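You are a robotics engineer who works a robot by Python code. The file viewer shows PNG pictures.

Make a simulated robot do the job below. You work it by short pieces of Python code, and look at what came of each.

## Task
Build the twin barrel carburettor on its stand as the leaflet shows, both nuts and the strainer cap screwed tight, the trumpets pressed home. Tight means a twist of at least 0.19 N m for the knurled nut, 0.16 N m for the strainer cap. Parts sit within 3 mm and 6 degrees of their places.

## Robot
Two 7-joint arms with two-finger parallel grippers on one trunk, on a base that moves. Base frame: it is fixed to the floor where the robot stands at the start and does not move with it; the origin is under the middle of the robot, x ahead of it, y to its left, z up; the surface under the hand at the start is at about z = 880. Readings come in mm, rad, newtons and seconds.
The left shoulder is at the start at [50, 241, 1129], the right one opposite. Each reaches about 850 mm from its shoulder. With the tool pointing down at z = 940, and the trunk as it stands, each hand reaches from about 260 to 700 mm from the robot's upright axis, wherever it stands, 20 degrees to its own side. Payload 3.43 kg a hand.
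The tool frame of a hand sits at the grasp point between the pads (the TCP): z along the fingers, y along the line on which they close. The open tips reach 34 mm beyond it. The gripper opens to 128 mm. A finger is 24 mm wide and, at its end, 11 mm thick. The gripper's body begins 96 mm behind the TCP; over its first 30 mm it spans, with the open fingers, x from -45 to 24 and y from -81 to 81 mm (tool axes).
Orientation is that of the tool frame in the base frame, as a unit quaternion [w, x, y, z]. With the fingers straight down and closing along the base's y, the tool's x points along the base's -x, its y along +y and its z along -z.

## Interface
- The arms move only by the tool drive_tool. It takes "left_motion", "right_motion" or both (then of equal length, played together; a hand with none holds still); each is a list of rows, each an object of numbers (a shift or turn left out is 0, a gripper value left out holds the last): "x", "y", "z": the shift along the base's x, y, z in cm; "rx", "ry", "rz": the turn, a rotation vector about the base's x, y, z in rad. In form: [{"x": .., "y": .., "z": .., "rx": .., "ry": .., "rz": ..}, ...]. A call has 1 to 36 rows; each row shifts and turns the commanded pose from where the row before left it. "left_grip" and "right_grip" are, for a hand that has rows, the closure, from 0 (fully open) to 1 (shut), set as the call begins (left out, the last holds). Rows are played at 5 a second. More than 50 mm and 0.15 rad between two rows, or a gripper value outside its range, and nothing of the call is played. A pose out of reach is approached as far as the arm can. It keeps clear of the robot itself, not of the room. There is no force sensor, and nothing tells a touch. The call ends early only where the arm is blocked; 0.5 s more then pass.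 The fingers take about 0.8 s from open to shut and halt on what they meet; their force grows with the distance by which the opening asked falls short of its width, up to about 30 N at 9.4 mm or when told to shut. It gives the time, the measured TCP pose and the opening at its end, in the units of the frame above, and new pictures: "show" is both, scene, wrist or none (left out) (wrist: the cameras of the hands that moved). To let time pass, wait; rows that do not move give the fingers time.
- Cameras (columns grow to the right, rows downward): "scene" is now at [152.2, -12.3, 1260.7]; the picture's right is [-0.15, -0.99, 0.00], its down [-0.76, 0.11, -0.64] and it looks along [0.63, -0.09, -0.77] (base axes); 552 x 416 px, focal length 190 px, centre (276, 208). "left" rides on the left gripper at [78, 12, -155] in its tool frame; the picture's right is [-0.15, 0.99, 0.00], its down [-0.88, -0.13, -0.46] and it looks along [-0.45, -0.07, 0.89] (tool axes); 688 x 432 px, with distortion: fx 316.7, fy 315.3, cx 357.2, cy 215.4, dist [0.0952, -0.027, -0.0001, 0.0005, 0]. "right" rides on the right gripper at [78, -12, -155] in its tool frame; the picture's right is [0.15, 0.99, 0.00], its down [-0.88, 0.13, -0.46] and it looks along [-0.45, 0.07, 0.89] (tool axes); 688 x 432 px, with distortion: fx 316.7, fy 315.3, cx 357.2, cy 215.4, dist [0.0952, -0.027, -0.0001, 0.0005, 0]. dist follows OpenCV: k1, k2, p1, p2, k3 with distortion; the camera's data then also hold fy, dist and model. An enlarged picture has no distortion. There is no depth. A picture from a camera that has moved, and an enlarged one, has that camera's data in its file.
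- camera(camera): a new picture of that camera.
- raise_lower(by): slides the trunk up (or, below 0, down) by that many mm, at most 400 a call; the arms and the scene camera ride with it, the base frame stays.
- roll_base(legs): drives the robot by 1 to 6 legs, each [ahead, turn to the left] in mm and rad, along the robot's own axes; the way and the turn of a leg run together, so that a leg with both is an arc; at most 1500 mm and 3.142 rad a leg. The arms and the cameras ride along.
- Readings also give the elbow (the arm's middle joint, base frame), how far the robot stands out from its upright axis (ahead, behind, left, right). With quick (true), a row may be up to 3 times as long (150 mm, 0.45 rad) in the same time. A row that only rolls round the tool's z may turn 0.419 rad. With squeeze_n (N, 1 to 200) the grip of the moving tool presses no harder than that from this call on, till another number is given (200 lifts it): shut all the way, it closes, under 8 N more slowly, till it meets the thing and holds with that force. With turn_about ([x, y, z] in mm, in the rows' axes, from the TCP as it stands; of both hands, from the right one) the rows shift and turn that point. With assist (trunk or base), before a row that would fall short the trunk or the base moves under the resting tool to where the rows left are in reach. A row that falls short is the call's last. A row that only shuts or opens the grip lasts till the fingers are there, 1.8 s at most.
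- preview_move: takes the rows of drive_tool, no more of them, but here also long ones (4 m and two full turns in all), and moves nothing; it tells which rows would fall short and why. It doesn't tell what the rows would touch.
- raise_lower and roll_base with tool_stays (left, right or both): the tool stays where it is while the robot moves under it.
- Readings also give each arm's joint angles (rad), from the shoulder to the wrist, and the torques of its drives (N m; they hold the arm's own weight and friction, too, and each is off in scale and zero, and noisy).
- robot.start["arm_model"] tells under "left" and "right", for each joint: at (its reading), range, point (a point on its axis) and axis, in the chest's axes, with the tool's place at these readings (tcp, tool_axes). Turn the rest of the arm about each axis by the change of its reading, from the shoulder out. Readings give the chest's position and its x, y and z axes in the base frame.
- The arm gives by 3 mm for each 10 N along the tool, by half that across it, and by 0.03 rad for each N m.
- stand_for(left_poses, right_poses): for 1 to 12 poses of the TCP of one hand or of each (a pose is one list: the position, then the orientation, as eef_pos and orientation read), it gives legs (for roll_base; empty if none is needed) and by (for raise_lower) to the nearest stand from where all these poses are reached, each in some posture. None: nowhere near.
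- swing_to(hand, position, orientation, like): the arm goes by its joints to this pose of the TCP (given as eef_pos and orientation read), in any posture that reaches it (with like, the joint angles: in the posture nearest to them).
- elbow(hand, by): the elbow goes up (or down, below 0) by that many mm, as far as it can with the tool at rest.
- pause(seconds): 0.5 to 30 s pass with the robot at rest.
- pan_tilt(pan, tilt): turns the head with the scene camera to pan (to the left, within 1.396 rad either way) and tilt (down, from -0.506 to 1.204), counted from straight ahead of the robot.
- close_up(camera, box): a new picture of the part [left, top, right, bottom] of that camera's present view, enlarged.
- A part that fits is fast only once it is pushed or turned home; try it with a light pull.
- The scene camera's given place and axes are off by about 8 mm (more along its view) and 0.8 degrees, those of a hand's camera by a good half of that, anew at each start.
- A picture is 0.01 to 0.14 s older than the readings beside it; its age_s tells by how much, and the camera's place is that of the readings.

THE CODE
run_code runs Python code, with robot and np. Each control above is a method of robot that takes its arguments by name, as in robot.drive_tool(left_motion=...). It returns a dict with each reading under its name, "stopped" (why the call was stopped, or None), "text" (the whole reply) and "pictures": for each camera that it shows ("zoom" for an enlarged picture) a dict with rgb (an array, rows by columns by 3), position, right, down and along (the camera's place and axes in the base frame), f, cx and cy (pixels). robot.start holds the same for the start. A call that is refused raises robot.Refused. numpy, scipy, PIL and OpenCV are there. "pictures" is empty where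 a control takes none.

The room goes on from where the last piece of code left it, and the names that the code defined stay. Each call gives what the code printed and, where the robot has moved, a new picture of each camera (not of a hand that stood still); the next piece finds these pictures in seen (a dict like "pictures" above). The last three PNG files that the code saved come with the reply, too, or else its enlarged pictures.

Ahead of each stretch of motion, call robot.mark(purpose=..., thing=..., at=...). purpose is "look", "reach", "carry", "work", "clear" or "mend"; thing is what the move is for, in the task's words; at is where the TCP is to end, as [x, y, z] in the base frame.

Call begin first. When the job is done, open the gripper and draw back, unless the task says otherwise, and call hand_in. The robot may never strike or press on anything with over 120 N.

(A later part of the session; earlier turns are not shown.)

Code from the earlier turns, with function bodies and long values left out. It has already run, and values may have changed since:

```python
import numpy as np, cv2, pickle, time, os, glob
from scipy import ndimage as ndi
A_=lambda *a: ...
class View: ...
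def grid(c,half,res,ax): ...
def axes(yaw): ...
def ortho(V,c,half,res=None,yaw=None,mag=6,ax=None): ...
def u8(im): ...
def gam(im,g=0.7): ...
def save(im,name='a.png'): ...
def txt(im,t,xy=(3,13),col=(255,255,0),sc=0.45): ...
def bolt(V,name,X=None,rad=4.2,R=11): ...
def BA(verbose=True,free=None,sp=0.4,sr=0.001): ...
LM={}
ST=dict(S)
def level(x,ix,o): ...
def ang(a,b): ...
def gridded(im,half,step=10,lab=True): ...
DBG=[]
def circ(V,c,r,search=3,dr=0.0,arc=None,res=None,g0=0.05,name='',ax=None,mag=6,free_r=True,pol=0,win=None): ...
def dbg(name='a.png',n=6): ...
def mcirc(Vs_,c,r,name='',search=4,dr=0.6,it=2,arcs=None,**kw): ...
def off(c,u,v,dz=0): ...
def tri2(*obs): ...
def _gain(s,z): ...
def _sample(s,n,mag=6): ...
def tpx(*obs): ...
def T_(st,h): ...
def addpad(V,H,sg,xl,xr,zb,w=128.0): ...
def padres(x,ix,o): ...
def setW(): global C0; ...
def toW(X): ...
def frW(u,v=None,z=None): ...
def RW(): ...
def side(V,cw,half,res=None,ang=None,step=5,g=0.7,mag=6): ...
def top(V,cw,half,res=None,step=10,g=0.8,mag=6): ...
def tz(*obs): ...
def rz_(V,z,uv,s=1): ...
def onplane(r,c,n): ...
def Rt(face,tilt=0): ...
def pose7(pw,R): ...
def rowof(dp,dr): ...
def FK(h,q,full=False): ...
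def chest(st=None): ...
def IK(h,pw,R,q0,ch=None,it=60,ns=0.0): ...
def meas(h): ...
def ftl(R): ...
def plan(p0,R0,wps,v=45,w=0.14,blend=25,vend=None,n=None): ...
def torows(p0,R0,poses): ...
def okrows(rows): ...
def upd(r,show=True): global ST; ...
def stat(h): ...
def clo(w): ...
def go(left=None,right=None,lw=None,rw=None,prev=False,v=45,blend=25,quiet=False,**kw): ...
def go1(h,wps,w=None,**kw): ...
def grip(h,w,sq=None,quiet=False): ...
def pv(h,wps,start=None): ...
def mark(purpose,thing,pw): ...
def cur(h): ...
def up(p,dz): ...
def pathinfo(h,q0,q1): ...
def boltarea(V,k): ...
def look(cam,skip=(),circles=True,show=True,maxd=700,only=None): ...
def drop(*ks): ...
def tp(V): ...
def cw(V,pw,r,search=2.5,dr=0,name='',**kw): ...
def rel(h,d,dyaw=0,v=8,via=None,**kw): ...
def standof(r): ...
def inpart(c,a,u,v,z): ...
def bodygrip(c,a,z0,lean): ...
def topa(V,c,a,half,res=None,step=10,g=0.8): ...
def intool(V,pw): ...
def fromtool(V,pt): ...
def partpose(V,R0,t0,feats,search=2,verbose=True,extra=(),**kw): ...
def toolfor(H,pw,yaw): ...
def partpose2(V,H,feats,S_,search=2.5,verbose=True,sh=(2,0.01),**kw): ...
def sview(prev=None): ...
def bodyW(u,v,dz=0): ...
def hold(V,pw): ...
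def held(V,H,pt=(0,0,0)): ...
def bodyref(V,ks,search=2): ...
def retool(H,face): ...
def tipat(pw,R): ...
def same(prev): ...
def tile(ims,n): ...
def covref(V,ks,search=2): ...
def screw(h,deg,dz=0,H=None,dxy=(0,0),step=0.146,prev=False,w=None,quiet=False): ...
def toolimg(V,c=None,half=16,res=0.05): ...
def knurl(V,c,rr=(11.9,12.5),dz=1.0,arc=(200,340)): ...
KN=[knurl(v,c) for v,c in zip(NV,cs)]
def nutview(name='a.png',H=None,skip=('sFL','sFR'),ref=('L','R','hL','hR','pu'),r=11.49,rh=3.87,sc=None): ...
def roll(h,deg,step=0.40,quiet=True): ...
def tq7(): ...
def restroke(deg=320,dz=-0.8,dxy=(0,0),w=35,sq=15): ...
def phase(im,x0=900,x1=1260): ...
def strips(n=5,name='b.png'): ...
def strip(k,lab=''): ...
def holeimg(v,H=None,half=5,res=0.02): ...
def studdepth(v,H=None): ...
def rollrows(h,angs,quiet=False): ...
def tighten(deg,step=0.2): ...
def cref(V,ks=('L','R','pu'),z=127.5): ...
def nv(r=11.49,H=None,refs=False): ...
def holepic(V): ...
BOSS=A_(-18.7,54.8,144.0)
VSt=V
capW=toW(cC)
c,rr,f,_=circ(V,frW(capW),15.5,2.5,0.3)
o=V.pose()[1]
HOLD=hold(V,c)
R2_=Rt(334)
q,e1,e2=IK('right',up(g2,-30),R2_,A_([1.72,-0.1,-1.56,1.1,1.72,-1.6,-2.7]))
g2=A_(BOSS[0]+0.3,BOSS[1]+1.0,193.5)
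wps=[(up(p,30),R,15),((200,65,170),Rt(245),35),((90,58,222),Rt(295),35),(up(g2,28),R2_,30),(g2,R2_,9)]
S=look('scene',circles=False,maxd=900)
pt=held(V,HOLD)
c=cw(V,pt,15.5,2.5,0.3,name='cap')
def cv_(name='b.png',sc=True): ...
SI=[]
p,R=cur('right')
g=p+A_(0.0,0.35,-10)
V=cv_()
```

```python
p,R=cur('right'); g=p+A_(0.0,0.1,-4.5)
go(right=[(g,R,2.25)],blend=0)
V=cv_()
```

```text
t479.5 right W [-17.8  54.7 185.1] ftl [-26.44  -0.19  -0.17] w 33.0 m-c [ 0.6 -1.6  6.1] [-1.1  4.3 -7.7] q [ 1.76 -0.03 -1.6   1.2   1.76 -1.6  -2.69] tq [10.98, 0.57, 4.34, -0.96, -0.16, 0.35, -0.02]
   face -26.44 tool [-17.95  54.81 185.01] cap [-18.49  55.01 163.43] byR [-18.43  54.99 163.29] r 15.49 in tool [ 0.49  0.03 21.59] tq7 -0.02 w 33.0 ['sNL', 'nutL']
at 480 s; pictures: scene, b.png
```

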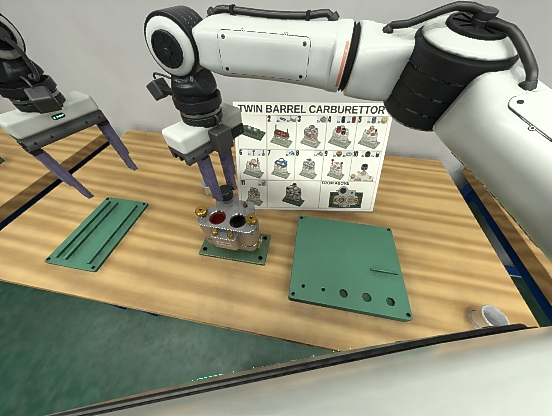

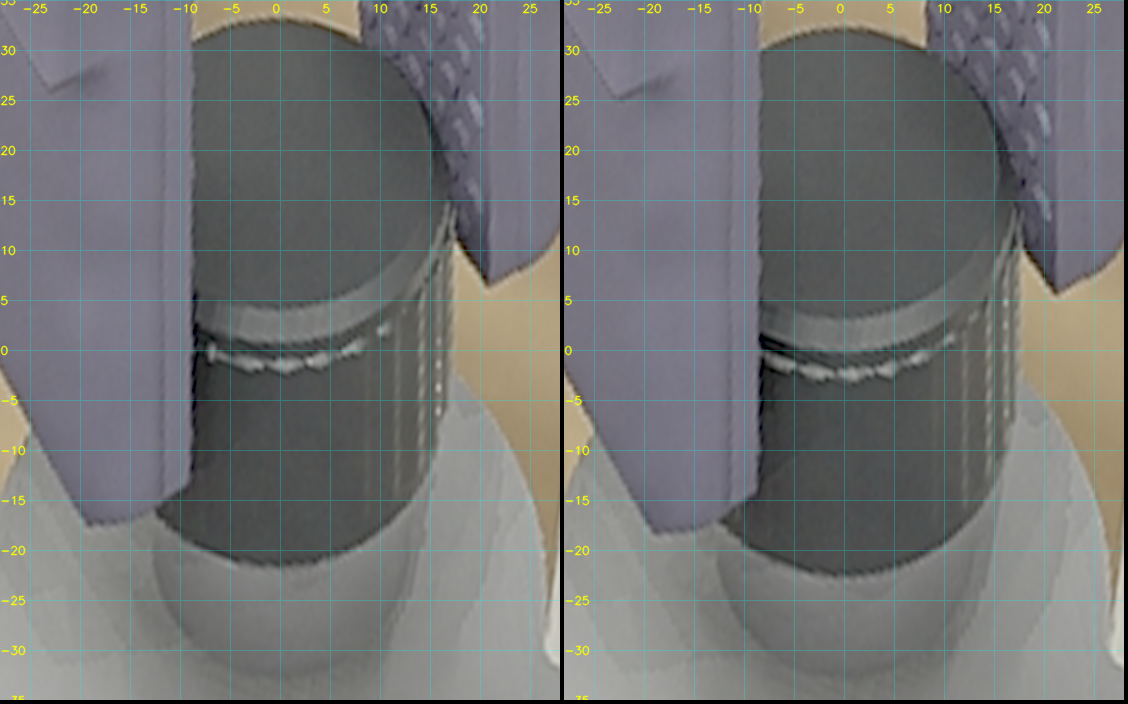

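```python
mark('work','screw the strainer cap tight',up(cur('right')[0],-1))
screw('right',25,1.3,quiet=True)
roll('right',135,step=0.25,quiet=False)
V=cv_(); save(np.vstack(KN[-3:]),'a.png')
```

```text
t483.1 right W [-19.7  54.6 184. ] ftl [173.88   0.19  -0.12] w 33.0 m-c [-1.2 -1.5  3.7] [ 2.5  3.1 -2.1] q [ 1.89 -0.05 -1.8   1.2   1.96 -1.47  0.06] tq [12.38, 1.29, 4.97, -1.75, 0.39, -0.5, -0.04]
   face 173.82 tool [-19.72  54.65 183.99] cap [-19.38  54.63 162.41] byR [-19.46  54.63 162.23] r 15.48 in tool [ 0.41  0.01 21.58] tq7 -0.04 w 33.0 []
at 483 s; pictures: scene, right, b.png, a.png
```

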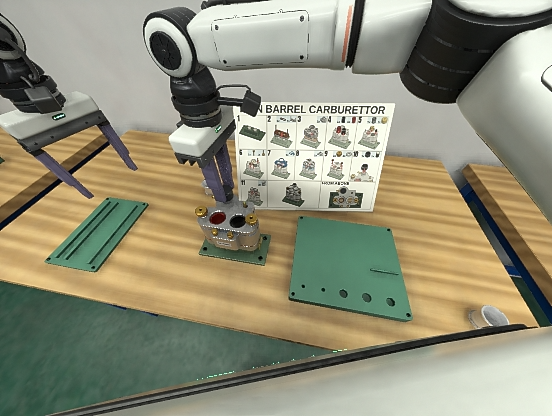

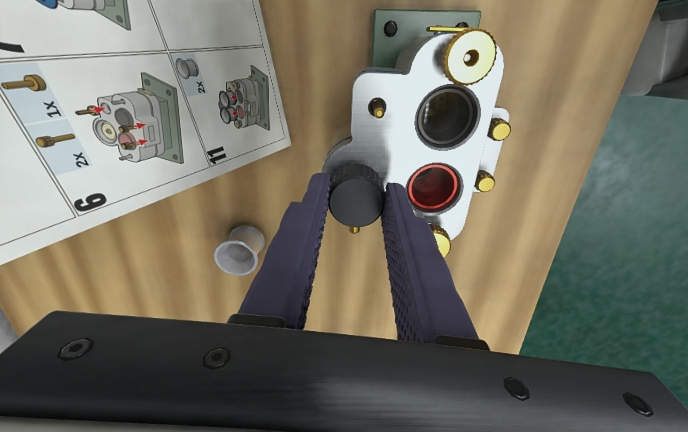

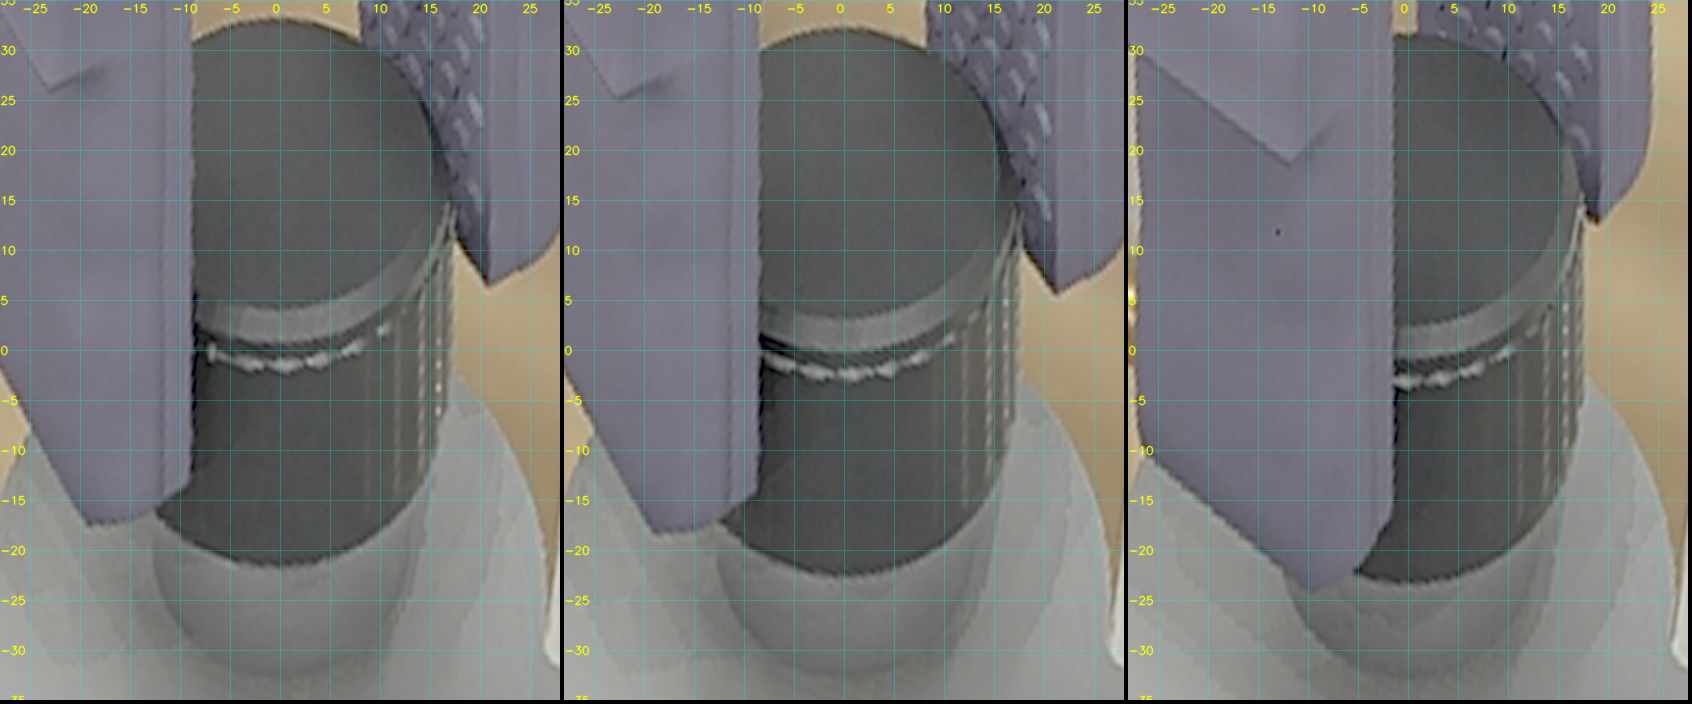

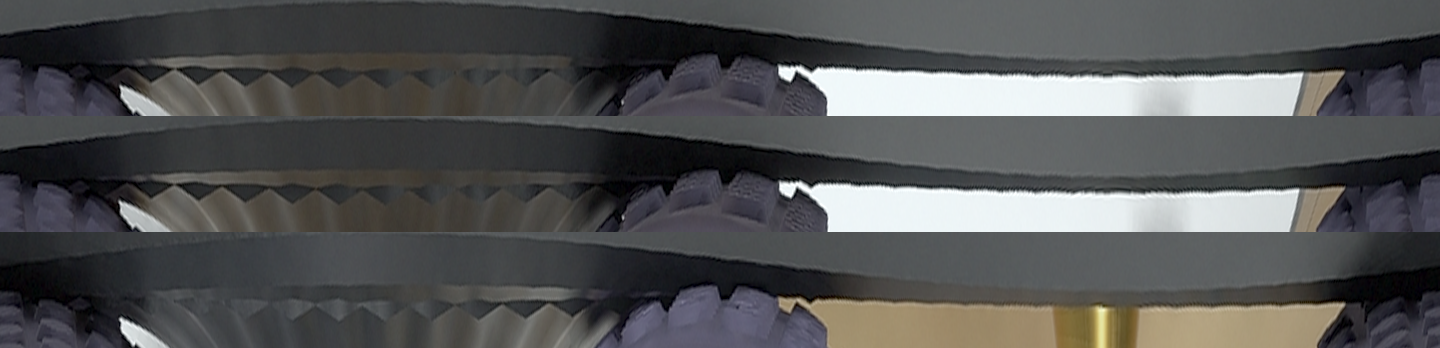

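```python
def cphase(im,x0=215,x1=551,per=48.):
    g=np.abs(np.diff(ndi.gaussian_filter(np.log(im.astype(float)+10),(1,1,0)),axis=0)).sum(-1)[73:90,x0:x1]; x=np.arange(x0,x1); y=(g**2*np.arange(17)[:,None]).sum(0)/(g**2).sum(0)
    y=y-np.polyval(np.polyfit(x,y,2),x); z=(y*np.exp(-2j*np.pi*x/per)).sum(); return round((-np.angle(z)/2/np.pi*per/4)%(per/4),2), round(abs(z)/len(x),2)
print([cphase(k) for k in KN[-3:]])
roll('right',162,step=0.3,quiet=False)
V=cv_(); print(cphase(KN[-1]))
if abs(tq7()+0.04)<0.12:
    restroke(deg=322,dz=0,w=45,sq=20)
    V=cv_(); print(cphase(KN[-1]))
    for k in range(2):
        roll('right',161,step=0.3,quiet=False); V=cv_(); print(cphase(KN[-1]))
        if abs(tq7()+0.04)>0.12: break
save(np.vstack(KN[-5:]),'a.png')
```

```text
[(np.float64(0.37), np.float64(2.42)), (np.float64(0.36), np.float64(2.36)), (np.float64(0.14), np.float64(2.43))]
t485.7 right W [-18.   55.  183.8] ftl [11.89  0.    0.  ] w 33.0 m-c [ 0.6 -1.1  3.5] [ 0.   0.  -1.9] q [ 2.1  -0.14 -2.12  1.2   2.32 -1.27  2.76] tq [12.22, 1.96, 4.19, -2.34, 0.31, 0.05, -0.02]
   face 12.02 tool [-18.22  54.71 183.48] cap [-18.61  54.72 161.89] byR [-18.65  54.7  161.99] r 15.51 in tool [ 0.37  0.07 21.58] tq7 -0.02 w 33.0 ['tFL', 'tNL', 'sNL']
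(np.float64(0.55), np.float64(2.36))
t490.7 right W [-18.1  54.8 182. ] ftl [-26.18  -0.11   0.04] w 33.3 m-c [ 0.4 -1.3  1.7] [ 1.5  1.3 -3.2] q [ 1.76 -0.03 -1.61  1.2   1.76 -1.6  -2.7 ] tq [14.79, 0.99, 6.1, -1.48, -0.08, -0.03, -0.08]
   face -26.07 tool [-18.46  54.64 182.01] cap [-18.08  54.59 160.43] byR [-18.68  54.79 161.76] r 15.62 in tool [-0.37  0.13 21.58] tq7 -0.08 w 33.3 ['sNL']
(np.float64(2.47), np.float64(1.77))
t493.3 right W [-17.8  54.2 181.9] ftl [172.8   -0.16  -0.04] w 33.2 m-c [ 0.7 -1.9  1.6] [ 0.3 -2.8 -3.5] q [ 1.88 -0.05 -1.78  1.19  1.94 -1.48  0.08] tq [15.22, 1.07, 6.34, -1.97, 0.33, -0.22, 0.0]
   face 172.91 tool [-17.8   54.25 181.89] cap [-18.09  54.19 160.3 ] byR [-17.59  54.19 161.37] r 15.60 in tool [-0.36  0.1  21.58] tq7 0.0 w 33.2 []
(np.float64(2.38), np.float64(1.64))
t495.8 right W [-17.3  53.4 181.3] ftl [11.57  0.08  0.09] w 33.2 m-c [ 1.2 -2.8  1. ] [ 1.7 -1.  -7.5] q [ 2.09 -0.13 -2.11  1.2   2.3  -1.28  2.77] tq [14.63, 1.87, 5.28, -3.69, 0.67, -0.03, -0.01]
   face 11.78 tool [-18.35  54.47 180.94] cap [-18.03  54.77 159.35] byR [-18.58  54.58 160.58] r 15.61 in tool [-0.36  0.17 21.59] tq7 -0.01 w 33.2 ['tFL', 'tNL', 'sNL']
(np.float64(2.54), np.float64(1.83))
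at 496 s; pictures: scene, right, b.png, a.png
```

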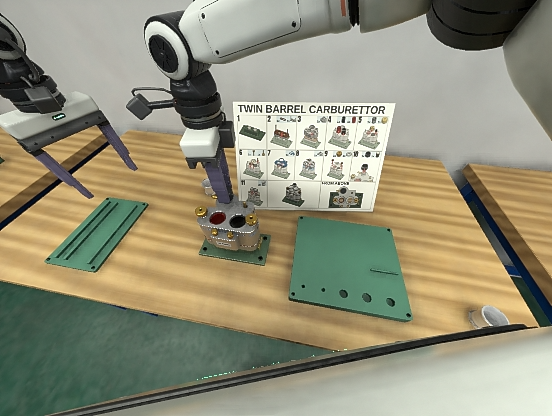

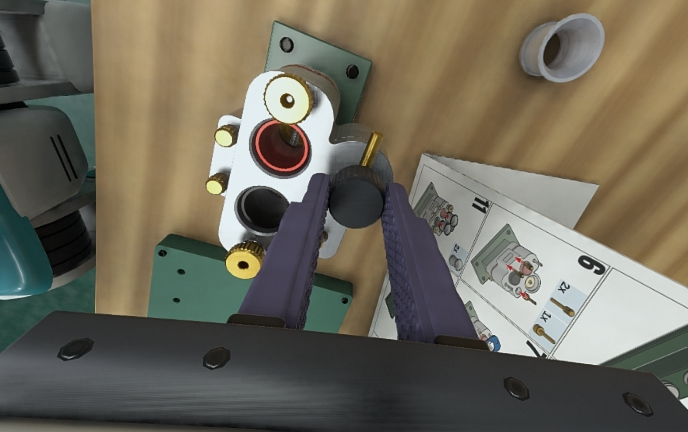

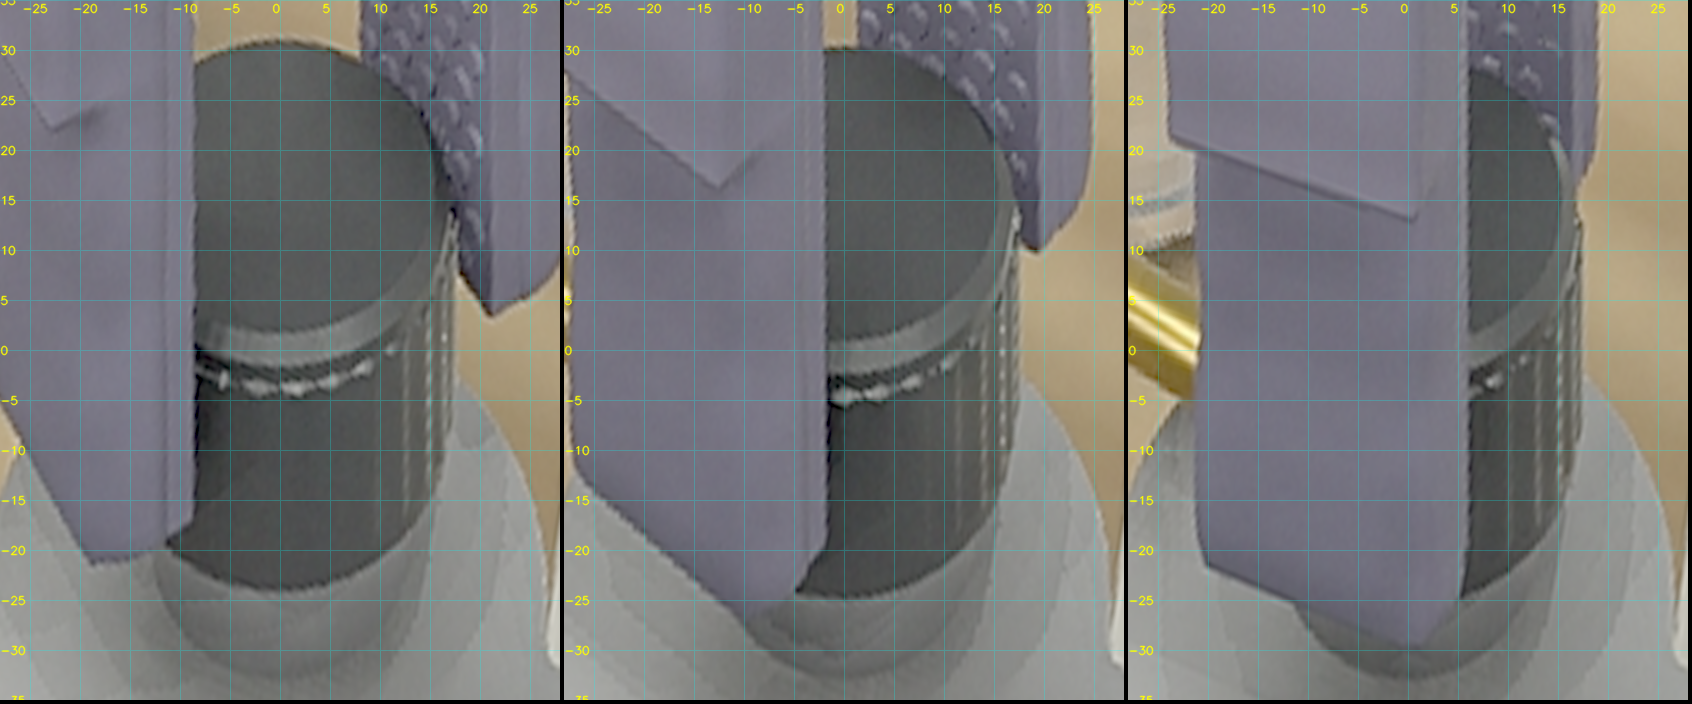

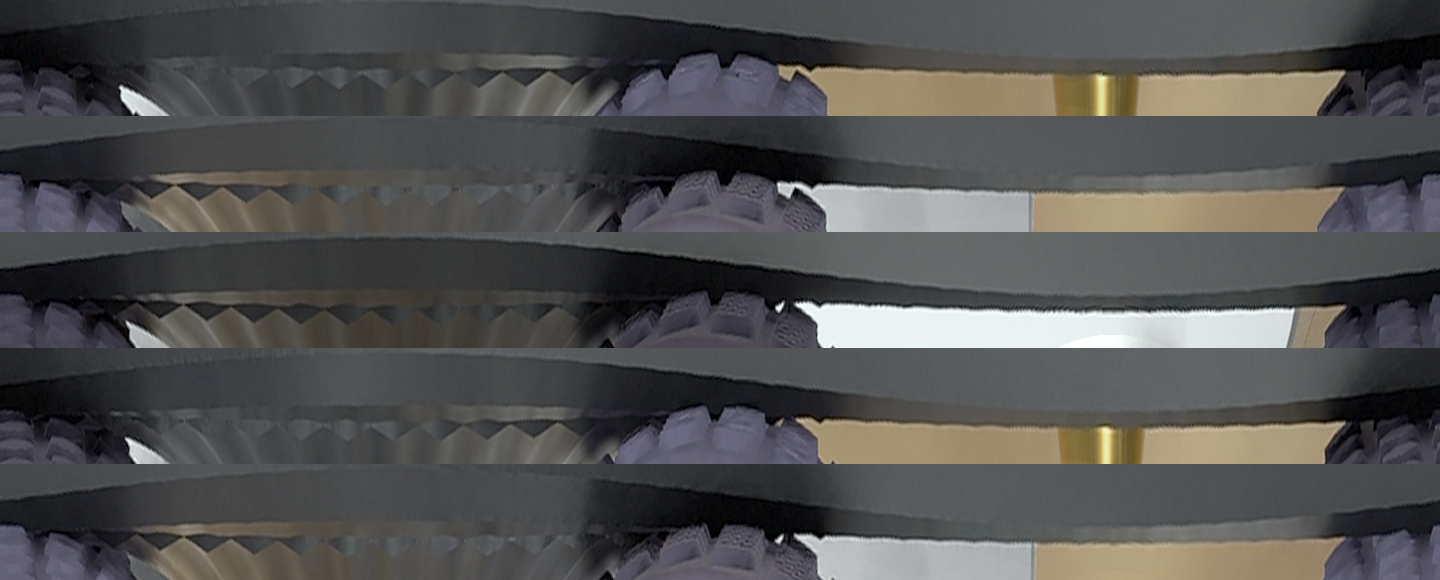

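```python
HOLD=(HOLD[0],A_(0.2,0,20.4))
def capstroke(dz,parts=(108,107,107),sq=20):
    restroke(deg=sum(parts),dz=dz,w=45,sq=sq)
    V=cv_(sc=False); ph=cphase(KN[-1]); print(ph)
    for d in parts:
        roll('right',d,step=0.3,quiet=False); V=cv_(); p2=cphase(KN[-1]); print(p2)
        if abs(tq7()+0.04)>0.12 or abs((p2[0]-ph[0]+6)%12-6)>1.0: print('resistance'); return True
    return False
res_=capstroke(-0.8)
save(np.vstack(KN[-4:]),'a.png')
```

```text
t501.5 right W [-17.3  55.3 182. ] ftl [-26.18  -0.15  -0.06] w 32.9 m-c [ 1.2 -0.9  2.5] [ 0.2  2.8 -3.2] q [ 1.76 -0.03 -1.61  1.2   1.76 -1.6  -2.69] tq [14.74, 0.75, 6.45, -1.25, 0.02, 0.08, -0.04]
   face -26.19 tool [-18.14  54.82 182.09] cap [-18.71  55.12 161.69] byR [-18.58  55.08 161.39] r 15.47 in tool [ 0.63  0.03 20.4 ] tq7 -0.04 w 32.9 ['sNL']
(np.float64(4.18), np.float64(2.2))
t503.5 right W [-19.8  54.6 180.5] ftl [225.86  -0.2   -0.12] w 32.7 m-c [-1.3 -1.5  1. ] [ 3.9 -0.9 -2.5] q [ 1.82 -0.04 -1.71  1.2   1.86 -1.53 -0.82] tq [14.85, 0.82, 5.98, -2.34, -0.07, -0.06, 0.01]
   face 225.92 tool [-19.21  54.62 180.71] cap [-18.69  55.08 160.31] byR [-18.77  54.96 159.99] r 15.47 in tool [ 0.63  0.04 20.4 ] tq7 0.01 w 32.7 ['tNL', 'gFR']
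(np.float64(4.12), np.float64(2.64))
t505.4 right W [-19.5  56.7 181. ] ftl [118.66   0.11  -0.01] w 32.7 m-c [-1.   0.6  1.5] [ 1.8  0.8 -6. ] q [ 1.94 -0.06 -1.87  1.2   2.03 -1.42  1.  ] tq [14.89, 1.88, 6.21, -2.54, 0.31, -0.62, 0.01]
   face 118.87 tool [-18.91  55.23 180.44] cap [-18.7   54.71 160.04] byR [-18.78  54.83 159.73] r 15.47 in tool [ 0.59  0.06 20.4 ] tq7 0.01 w 32.7 ['tFL', 'gFL', 'gFR']
(np.float64(4.22), np.float64(2.53))
t507.4 right W [-18.9  56.5 180.4] ftl [11.57  0.    0.  ] w 32.7 m-c [-0.4  0.4  1. ] [ 0.   0.  -7.5] q [ 2.08 -0.13 -2.1   1.2   2.29 -1.28  2.78] tq [15.11, 1.9, 5.77, -3.63, 0.4, -0.05, -0.04]
   face 11.68 tool [-17.93  54.99 180.16] cap [-18.58  54.9  159.76] byR [-18.45  54.94 159.45] r 15.47 in tool [ 0.61  0.06 20.4 ] tq7 -0.04 w 32.7 ['tFL', 'tNL', 'sNL']
(np.float64(4.23), np.float64(2.17))
at 507 s; pictures: scene, b.png, a.png
```

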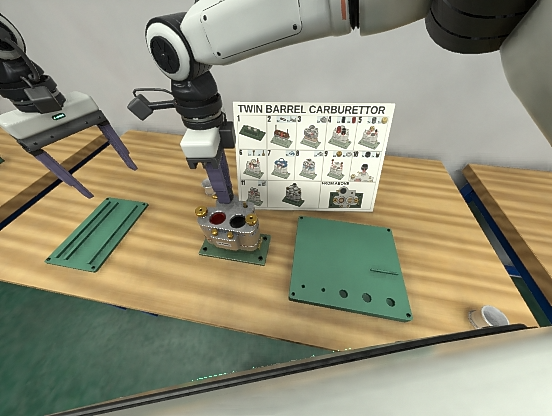

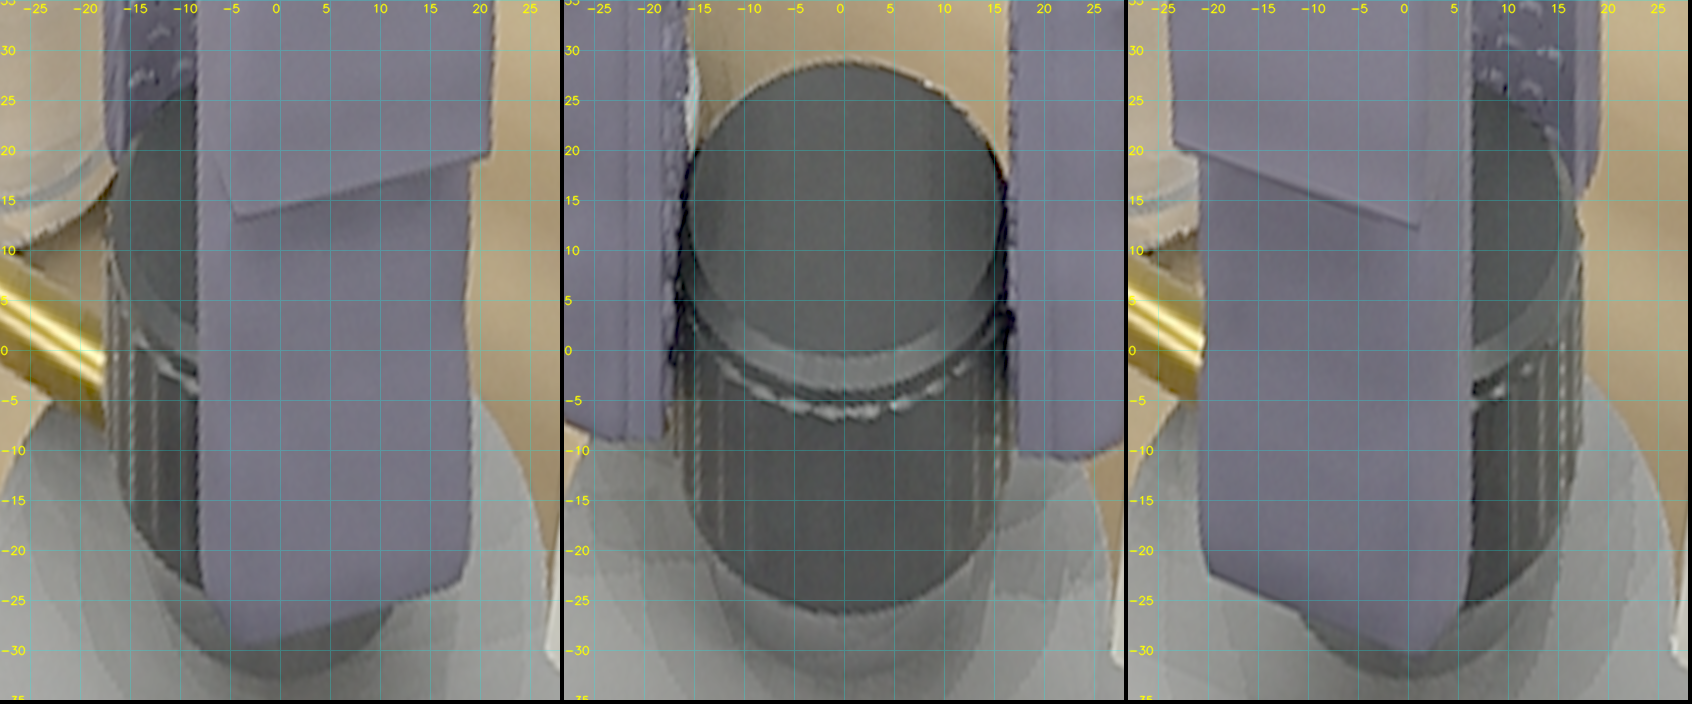

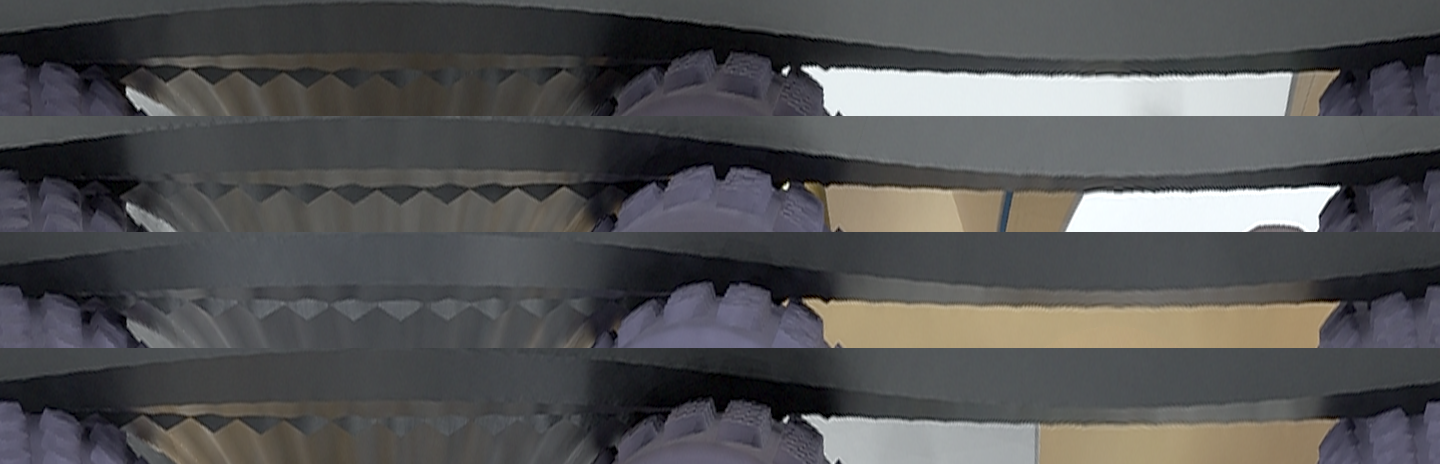

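```python
res_=capstroke(-1.3,sq=24)
save(np.vstack(KN[-4:]),'a.png')
```

```text
t513.4 right W [-18.5  55.5 178.2] ftl [-26.29   0.     0.  ] w 32.7 m-c [-0.  -0.7  0.1] [-0.   0.  -5.1] q [ 1.75 -0.03 -1.61  1.2   1.76 -1.6  -2.7 ] tq [14.88, 0.35, 6.35, -1.51, -0.08, 0.02, -0.04]
   face -26.02 tool [-18.35  54.42 178.62] cap [-18.53  54.58 158.22] byR [-18.69  54.64 158.59] r 15.53 in tool [ 0.23  0.07 20.4 ] tq7 -0.04 w 32.7 ['sNL']
(np.float64(6.0), np.float64(2.16))
t515.9 right W [-18.2  54.9 179.1] ftl [226.37  -0.28   0.23] w 32.7 m-c [ 0.3 -1.2  0.9] [ 0.6 -6.3  6.4] q [ 1.81 -0.04 -1.7   1.2   1.85 -1.53 -0.83] tq [16.36, 1.35, 7.89, -2.74, -0.09, -0.15, 0.15]
   face 226.54 tool [-19.13  54.43 178.95] cap [-18.76  54.6  158.55] byR [-18.69  54.69 158.81] r 15.52 in tool [ 0.27  0.09 20.4 ] tq7 0.15 w 32.7 ['tNL', 'gFR']
(np.float64(6.11), np.float64(2.78))
resistance
at 516 s; pictures: scene, right, b.png, a.png
```

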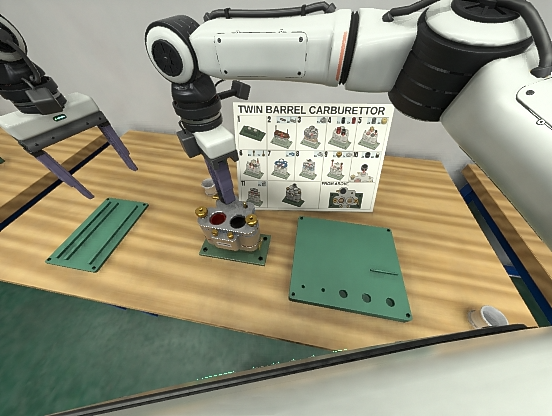

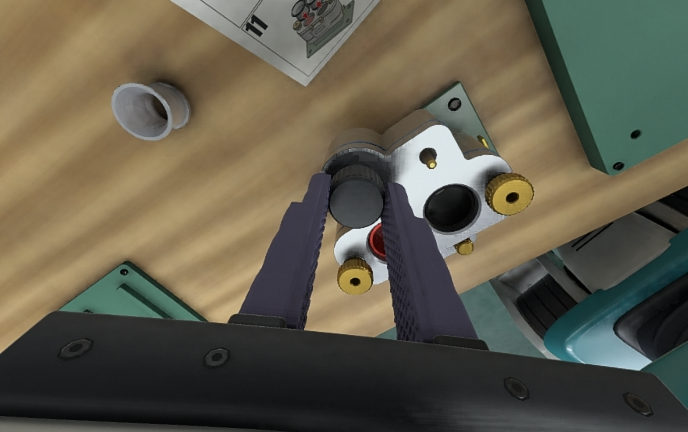

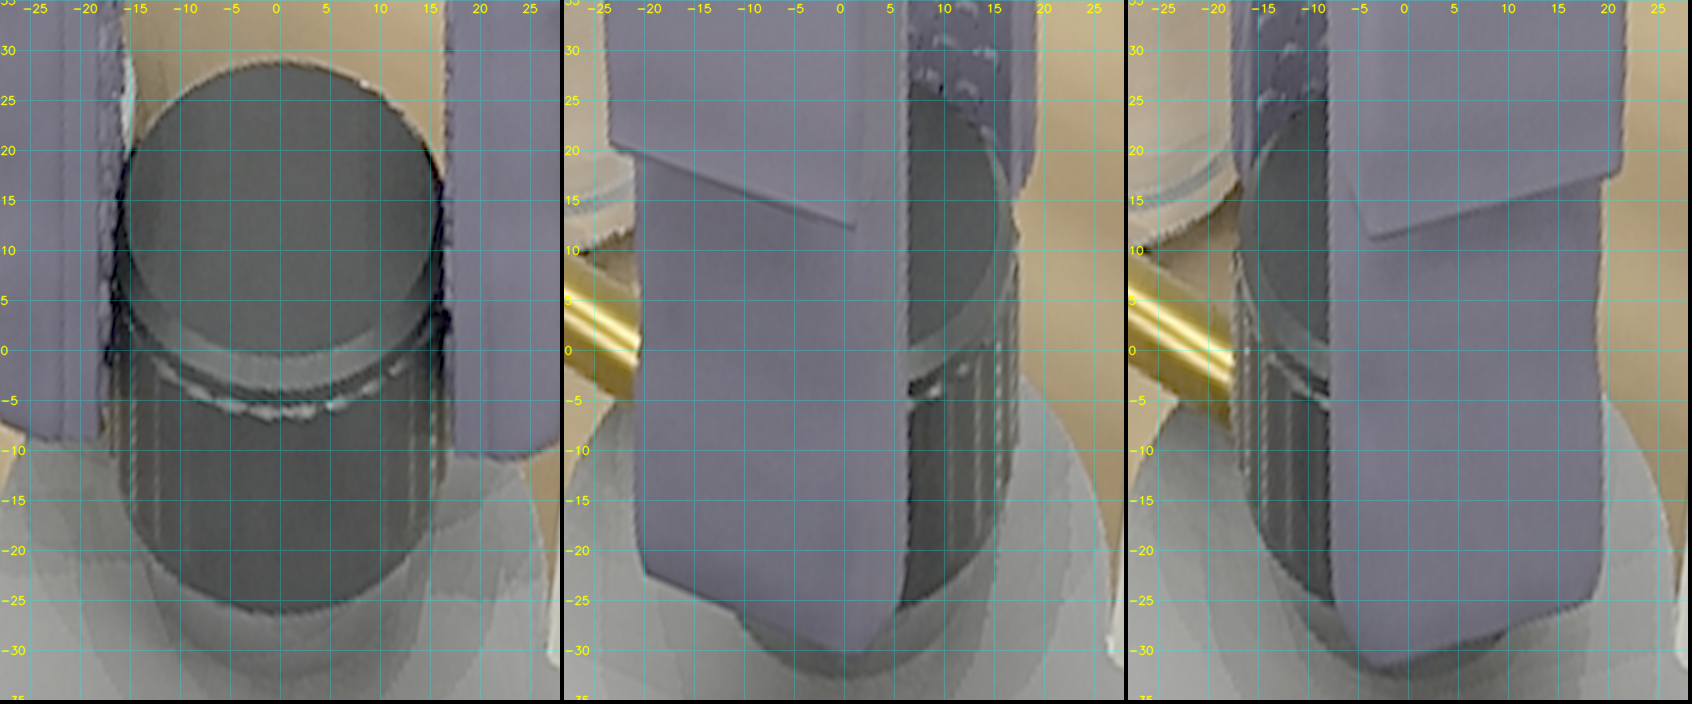

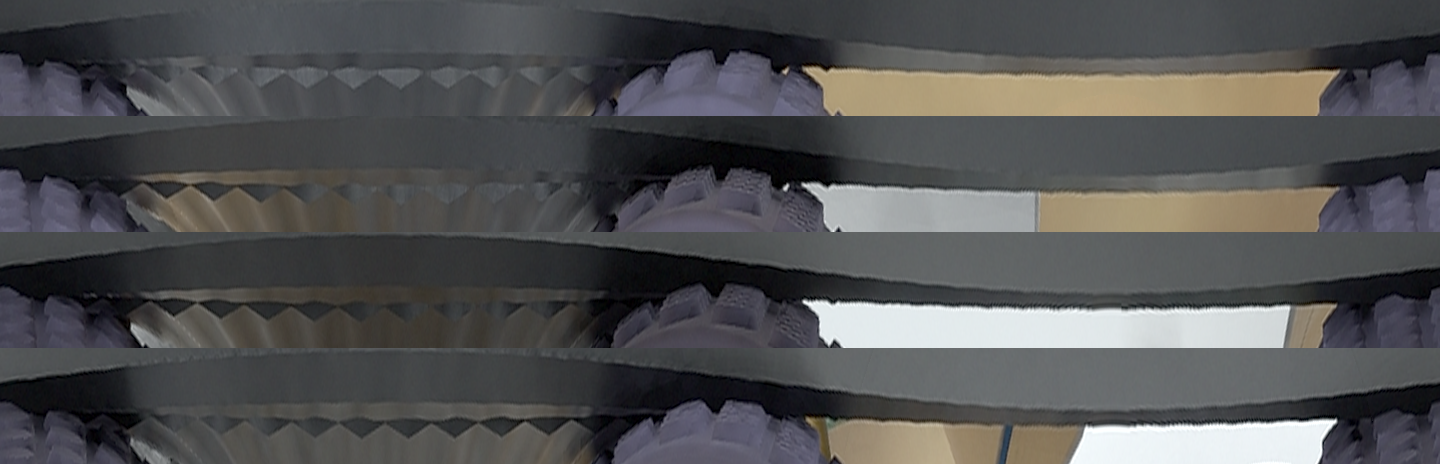

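```python
rollrows('right',[0.1,0.1,0.06,0.04])
V=cv_(); print(cphase(KN[-1])); save(np.vstack(KN[-3:]),'a.png')
```

```text
t517.2 right W [-19.4  55.8 179.9] ftl [209.5   -0.18  -0.15] w 33.3 m-c [-0.9 -0.3  1.7] [ 3.7 -1.4 12. ] q [ 1.82 -0.04 -1.71  1.2   1.85 -1.53 -0.53] tq [15.65, 1.25, 7.15, -2.97, -0.1, -0.2, 0.31]
   face 209.59 tool [-19.57  54.67 179.63] cap [-18.83  55.14 159.23] byR [-19.01  55.01 158.75] r 15.46 in tool [ 0.83 -0.01 20.4 ] tq7 0.31 w 33.3 ['tNL', 'gFR']
(np.float64(4.1), np.float64(2.29))
at 517 s; pictures: scene, right, b.png, a.png
```

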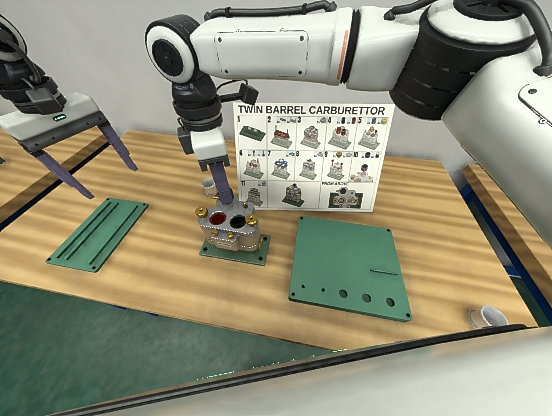

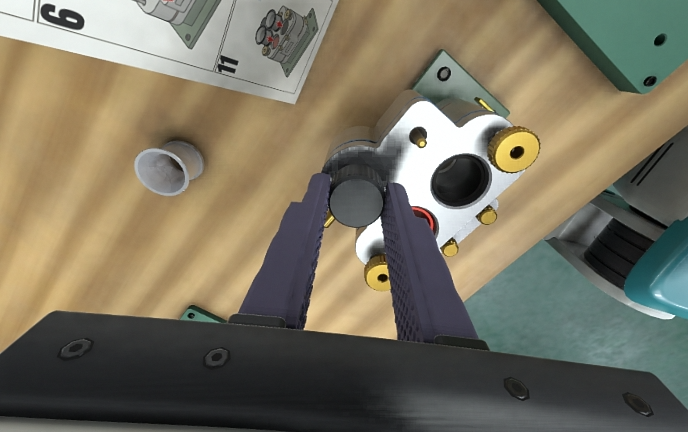

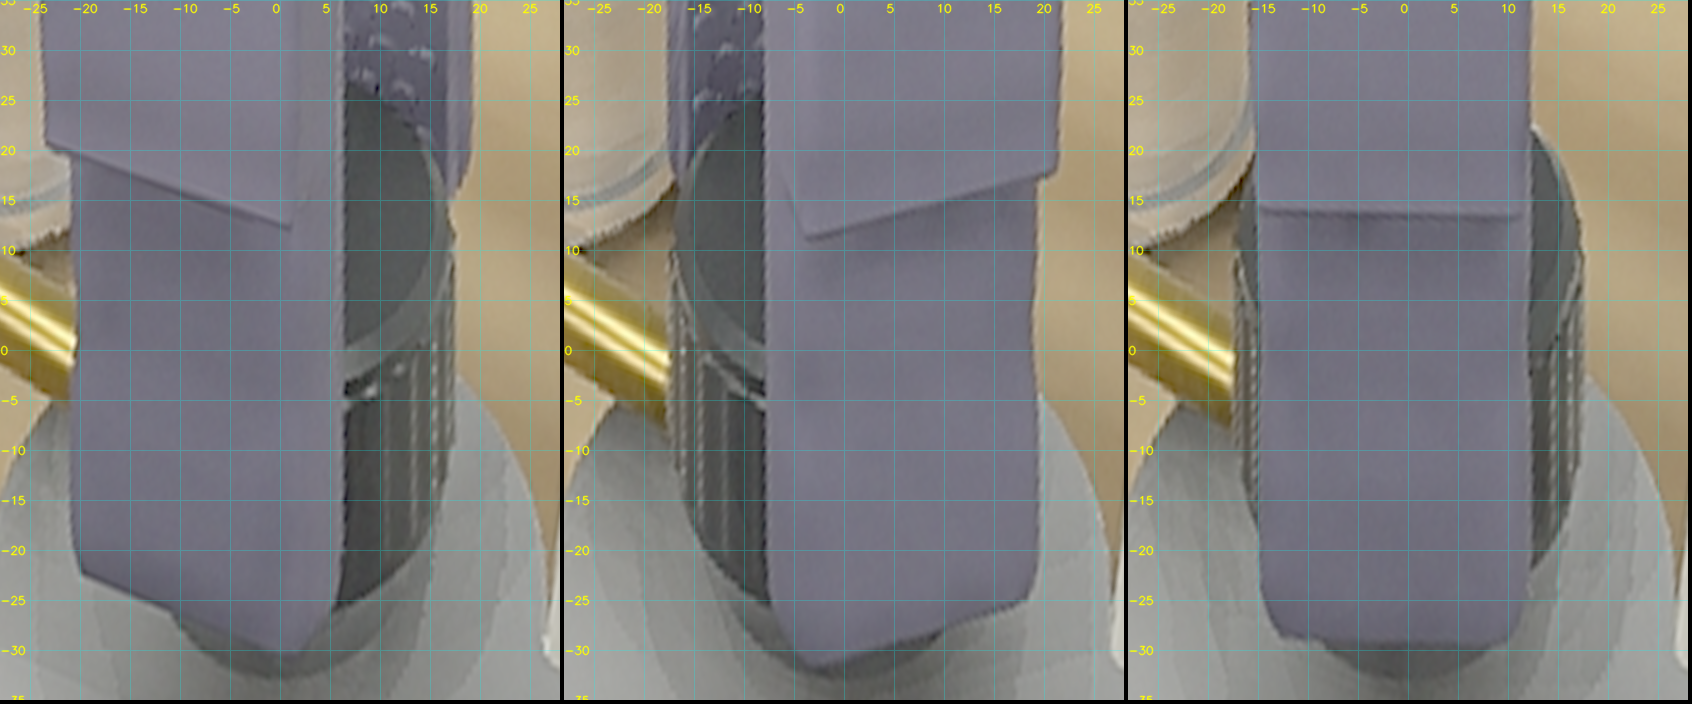

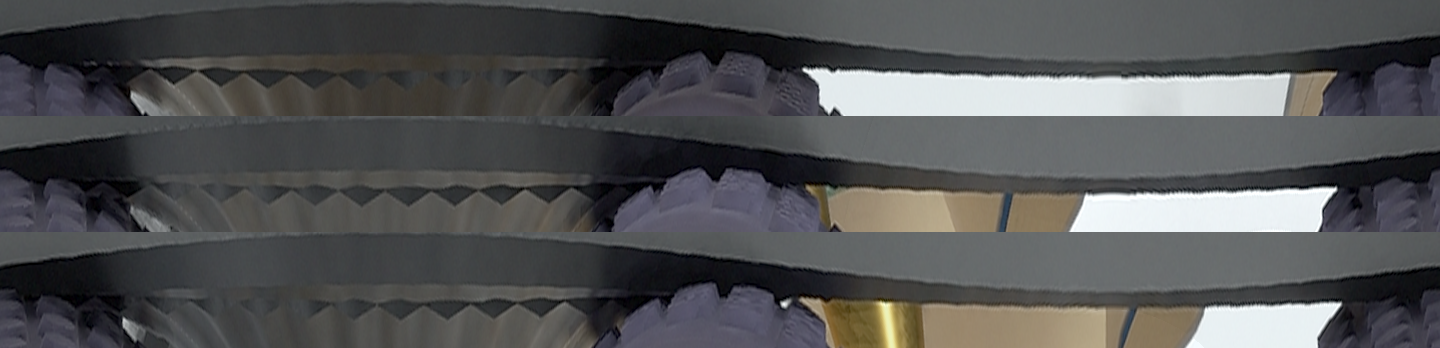

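```python
p,R=cur('right'); mark('clear','strainer cap',up(p,30))
grip('right',58,sq=15)
V=look('right',circles=False,skip=['sFL','sFR']); S=look('scene',circles=False,maxd=900); BA(False); setW()
tL,rL=mcirc([V,S],frW((-146,183,44)),23,name='trL',search=4,dr=1.0)
cw(S,(572,-85,toW(tL)[2]),rL,6,0.3,name='trR',arc=(0,200))
dbg('a.png')
tl=toW(tL)
save(tile([side(V,(tl[0],tl[1],22),(32,40),0.08),side(S,(tl[0],tl[1],22),(32,40),0.08)],2),'b.png')
save(top(S,(572,-85,44),50,0.12),'c.png')
```

```text
t518.3 right W [-19.3  55.9 180. ] ftl [208.77  -0.09  -0.07] w 58.1 m-c [-0.8 -0.2  1.8] [ 1.9 -0.7 -0.8] q [ 1.84 -0.04 -1.73  1.2   1.88 -1.52 -0.53] tq [14.03, 0.9, 5.91, -2.36, -0.14, -0.02, -0.11]
trL [697.85 144.93 922.47] W [-146.33  184.06   42.73] r 23.38 [23.25, 23.51] miss [0.14 0.14] f [0.84, 0.64]
trR scene [571.96 -85.24  42.73] r 23.48 f 0.78 rms 0.07
at 518 s; pictures: scene, right, a.png, b.png, c.png
```

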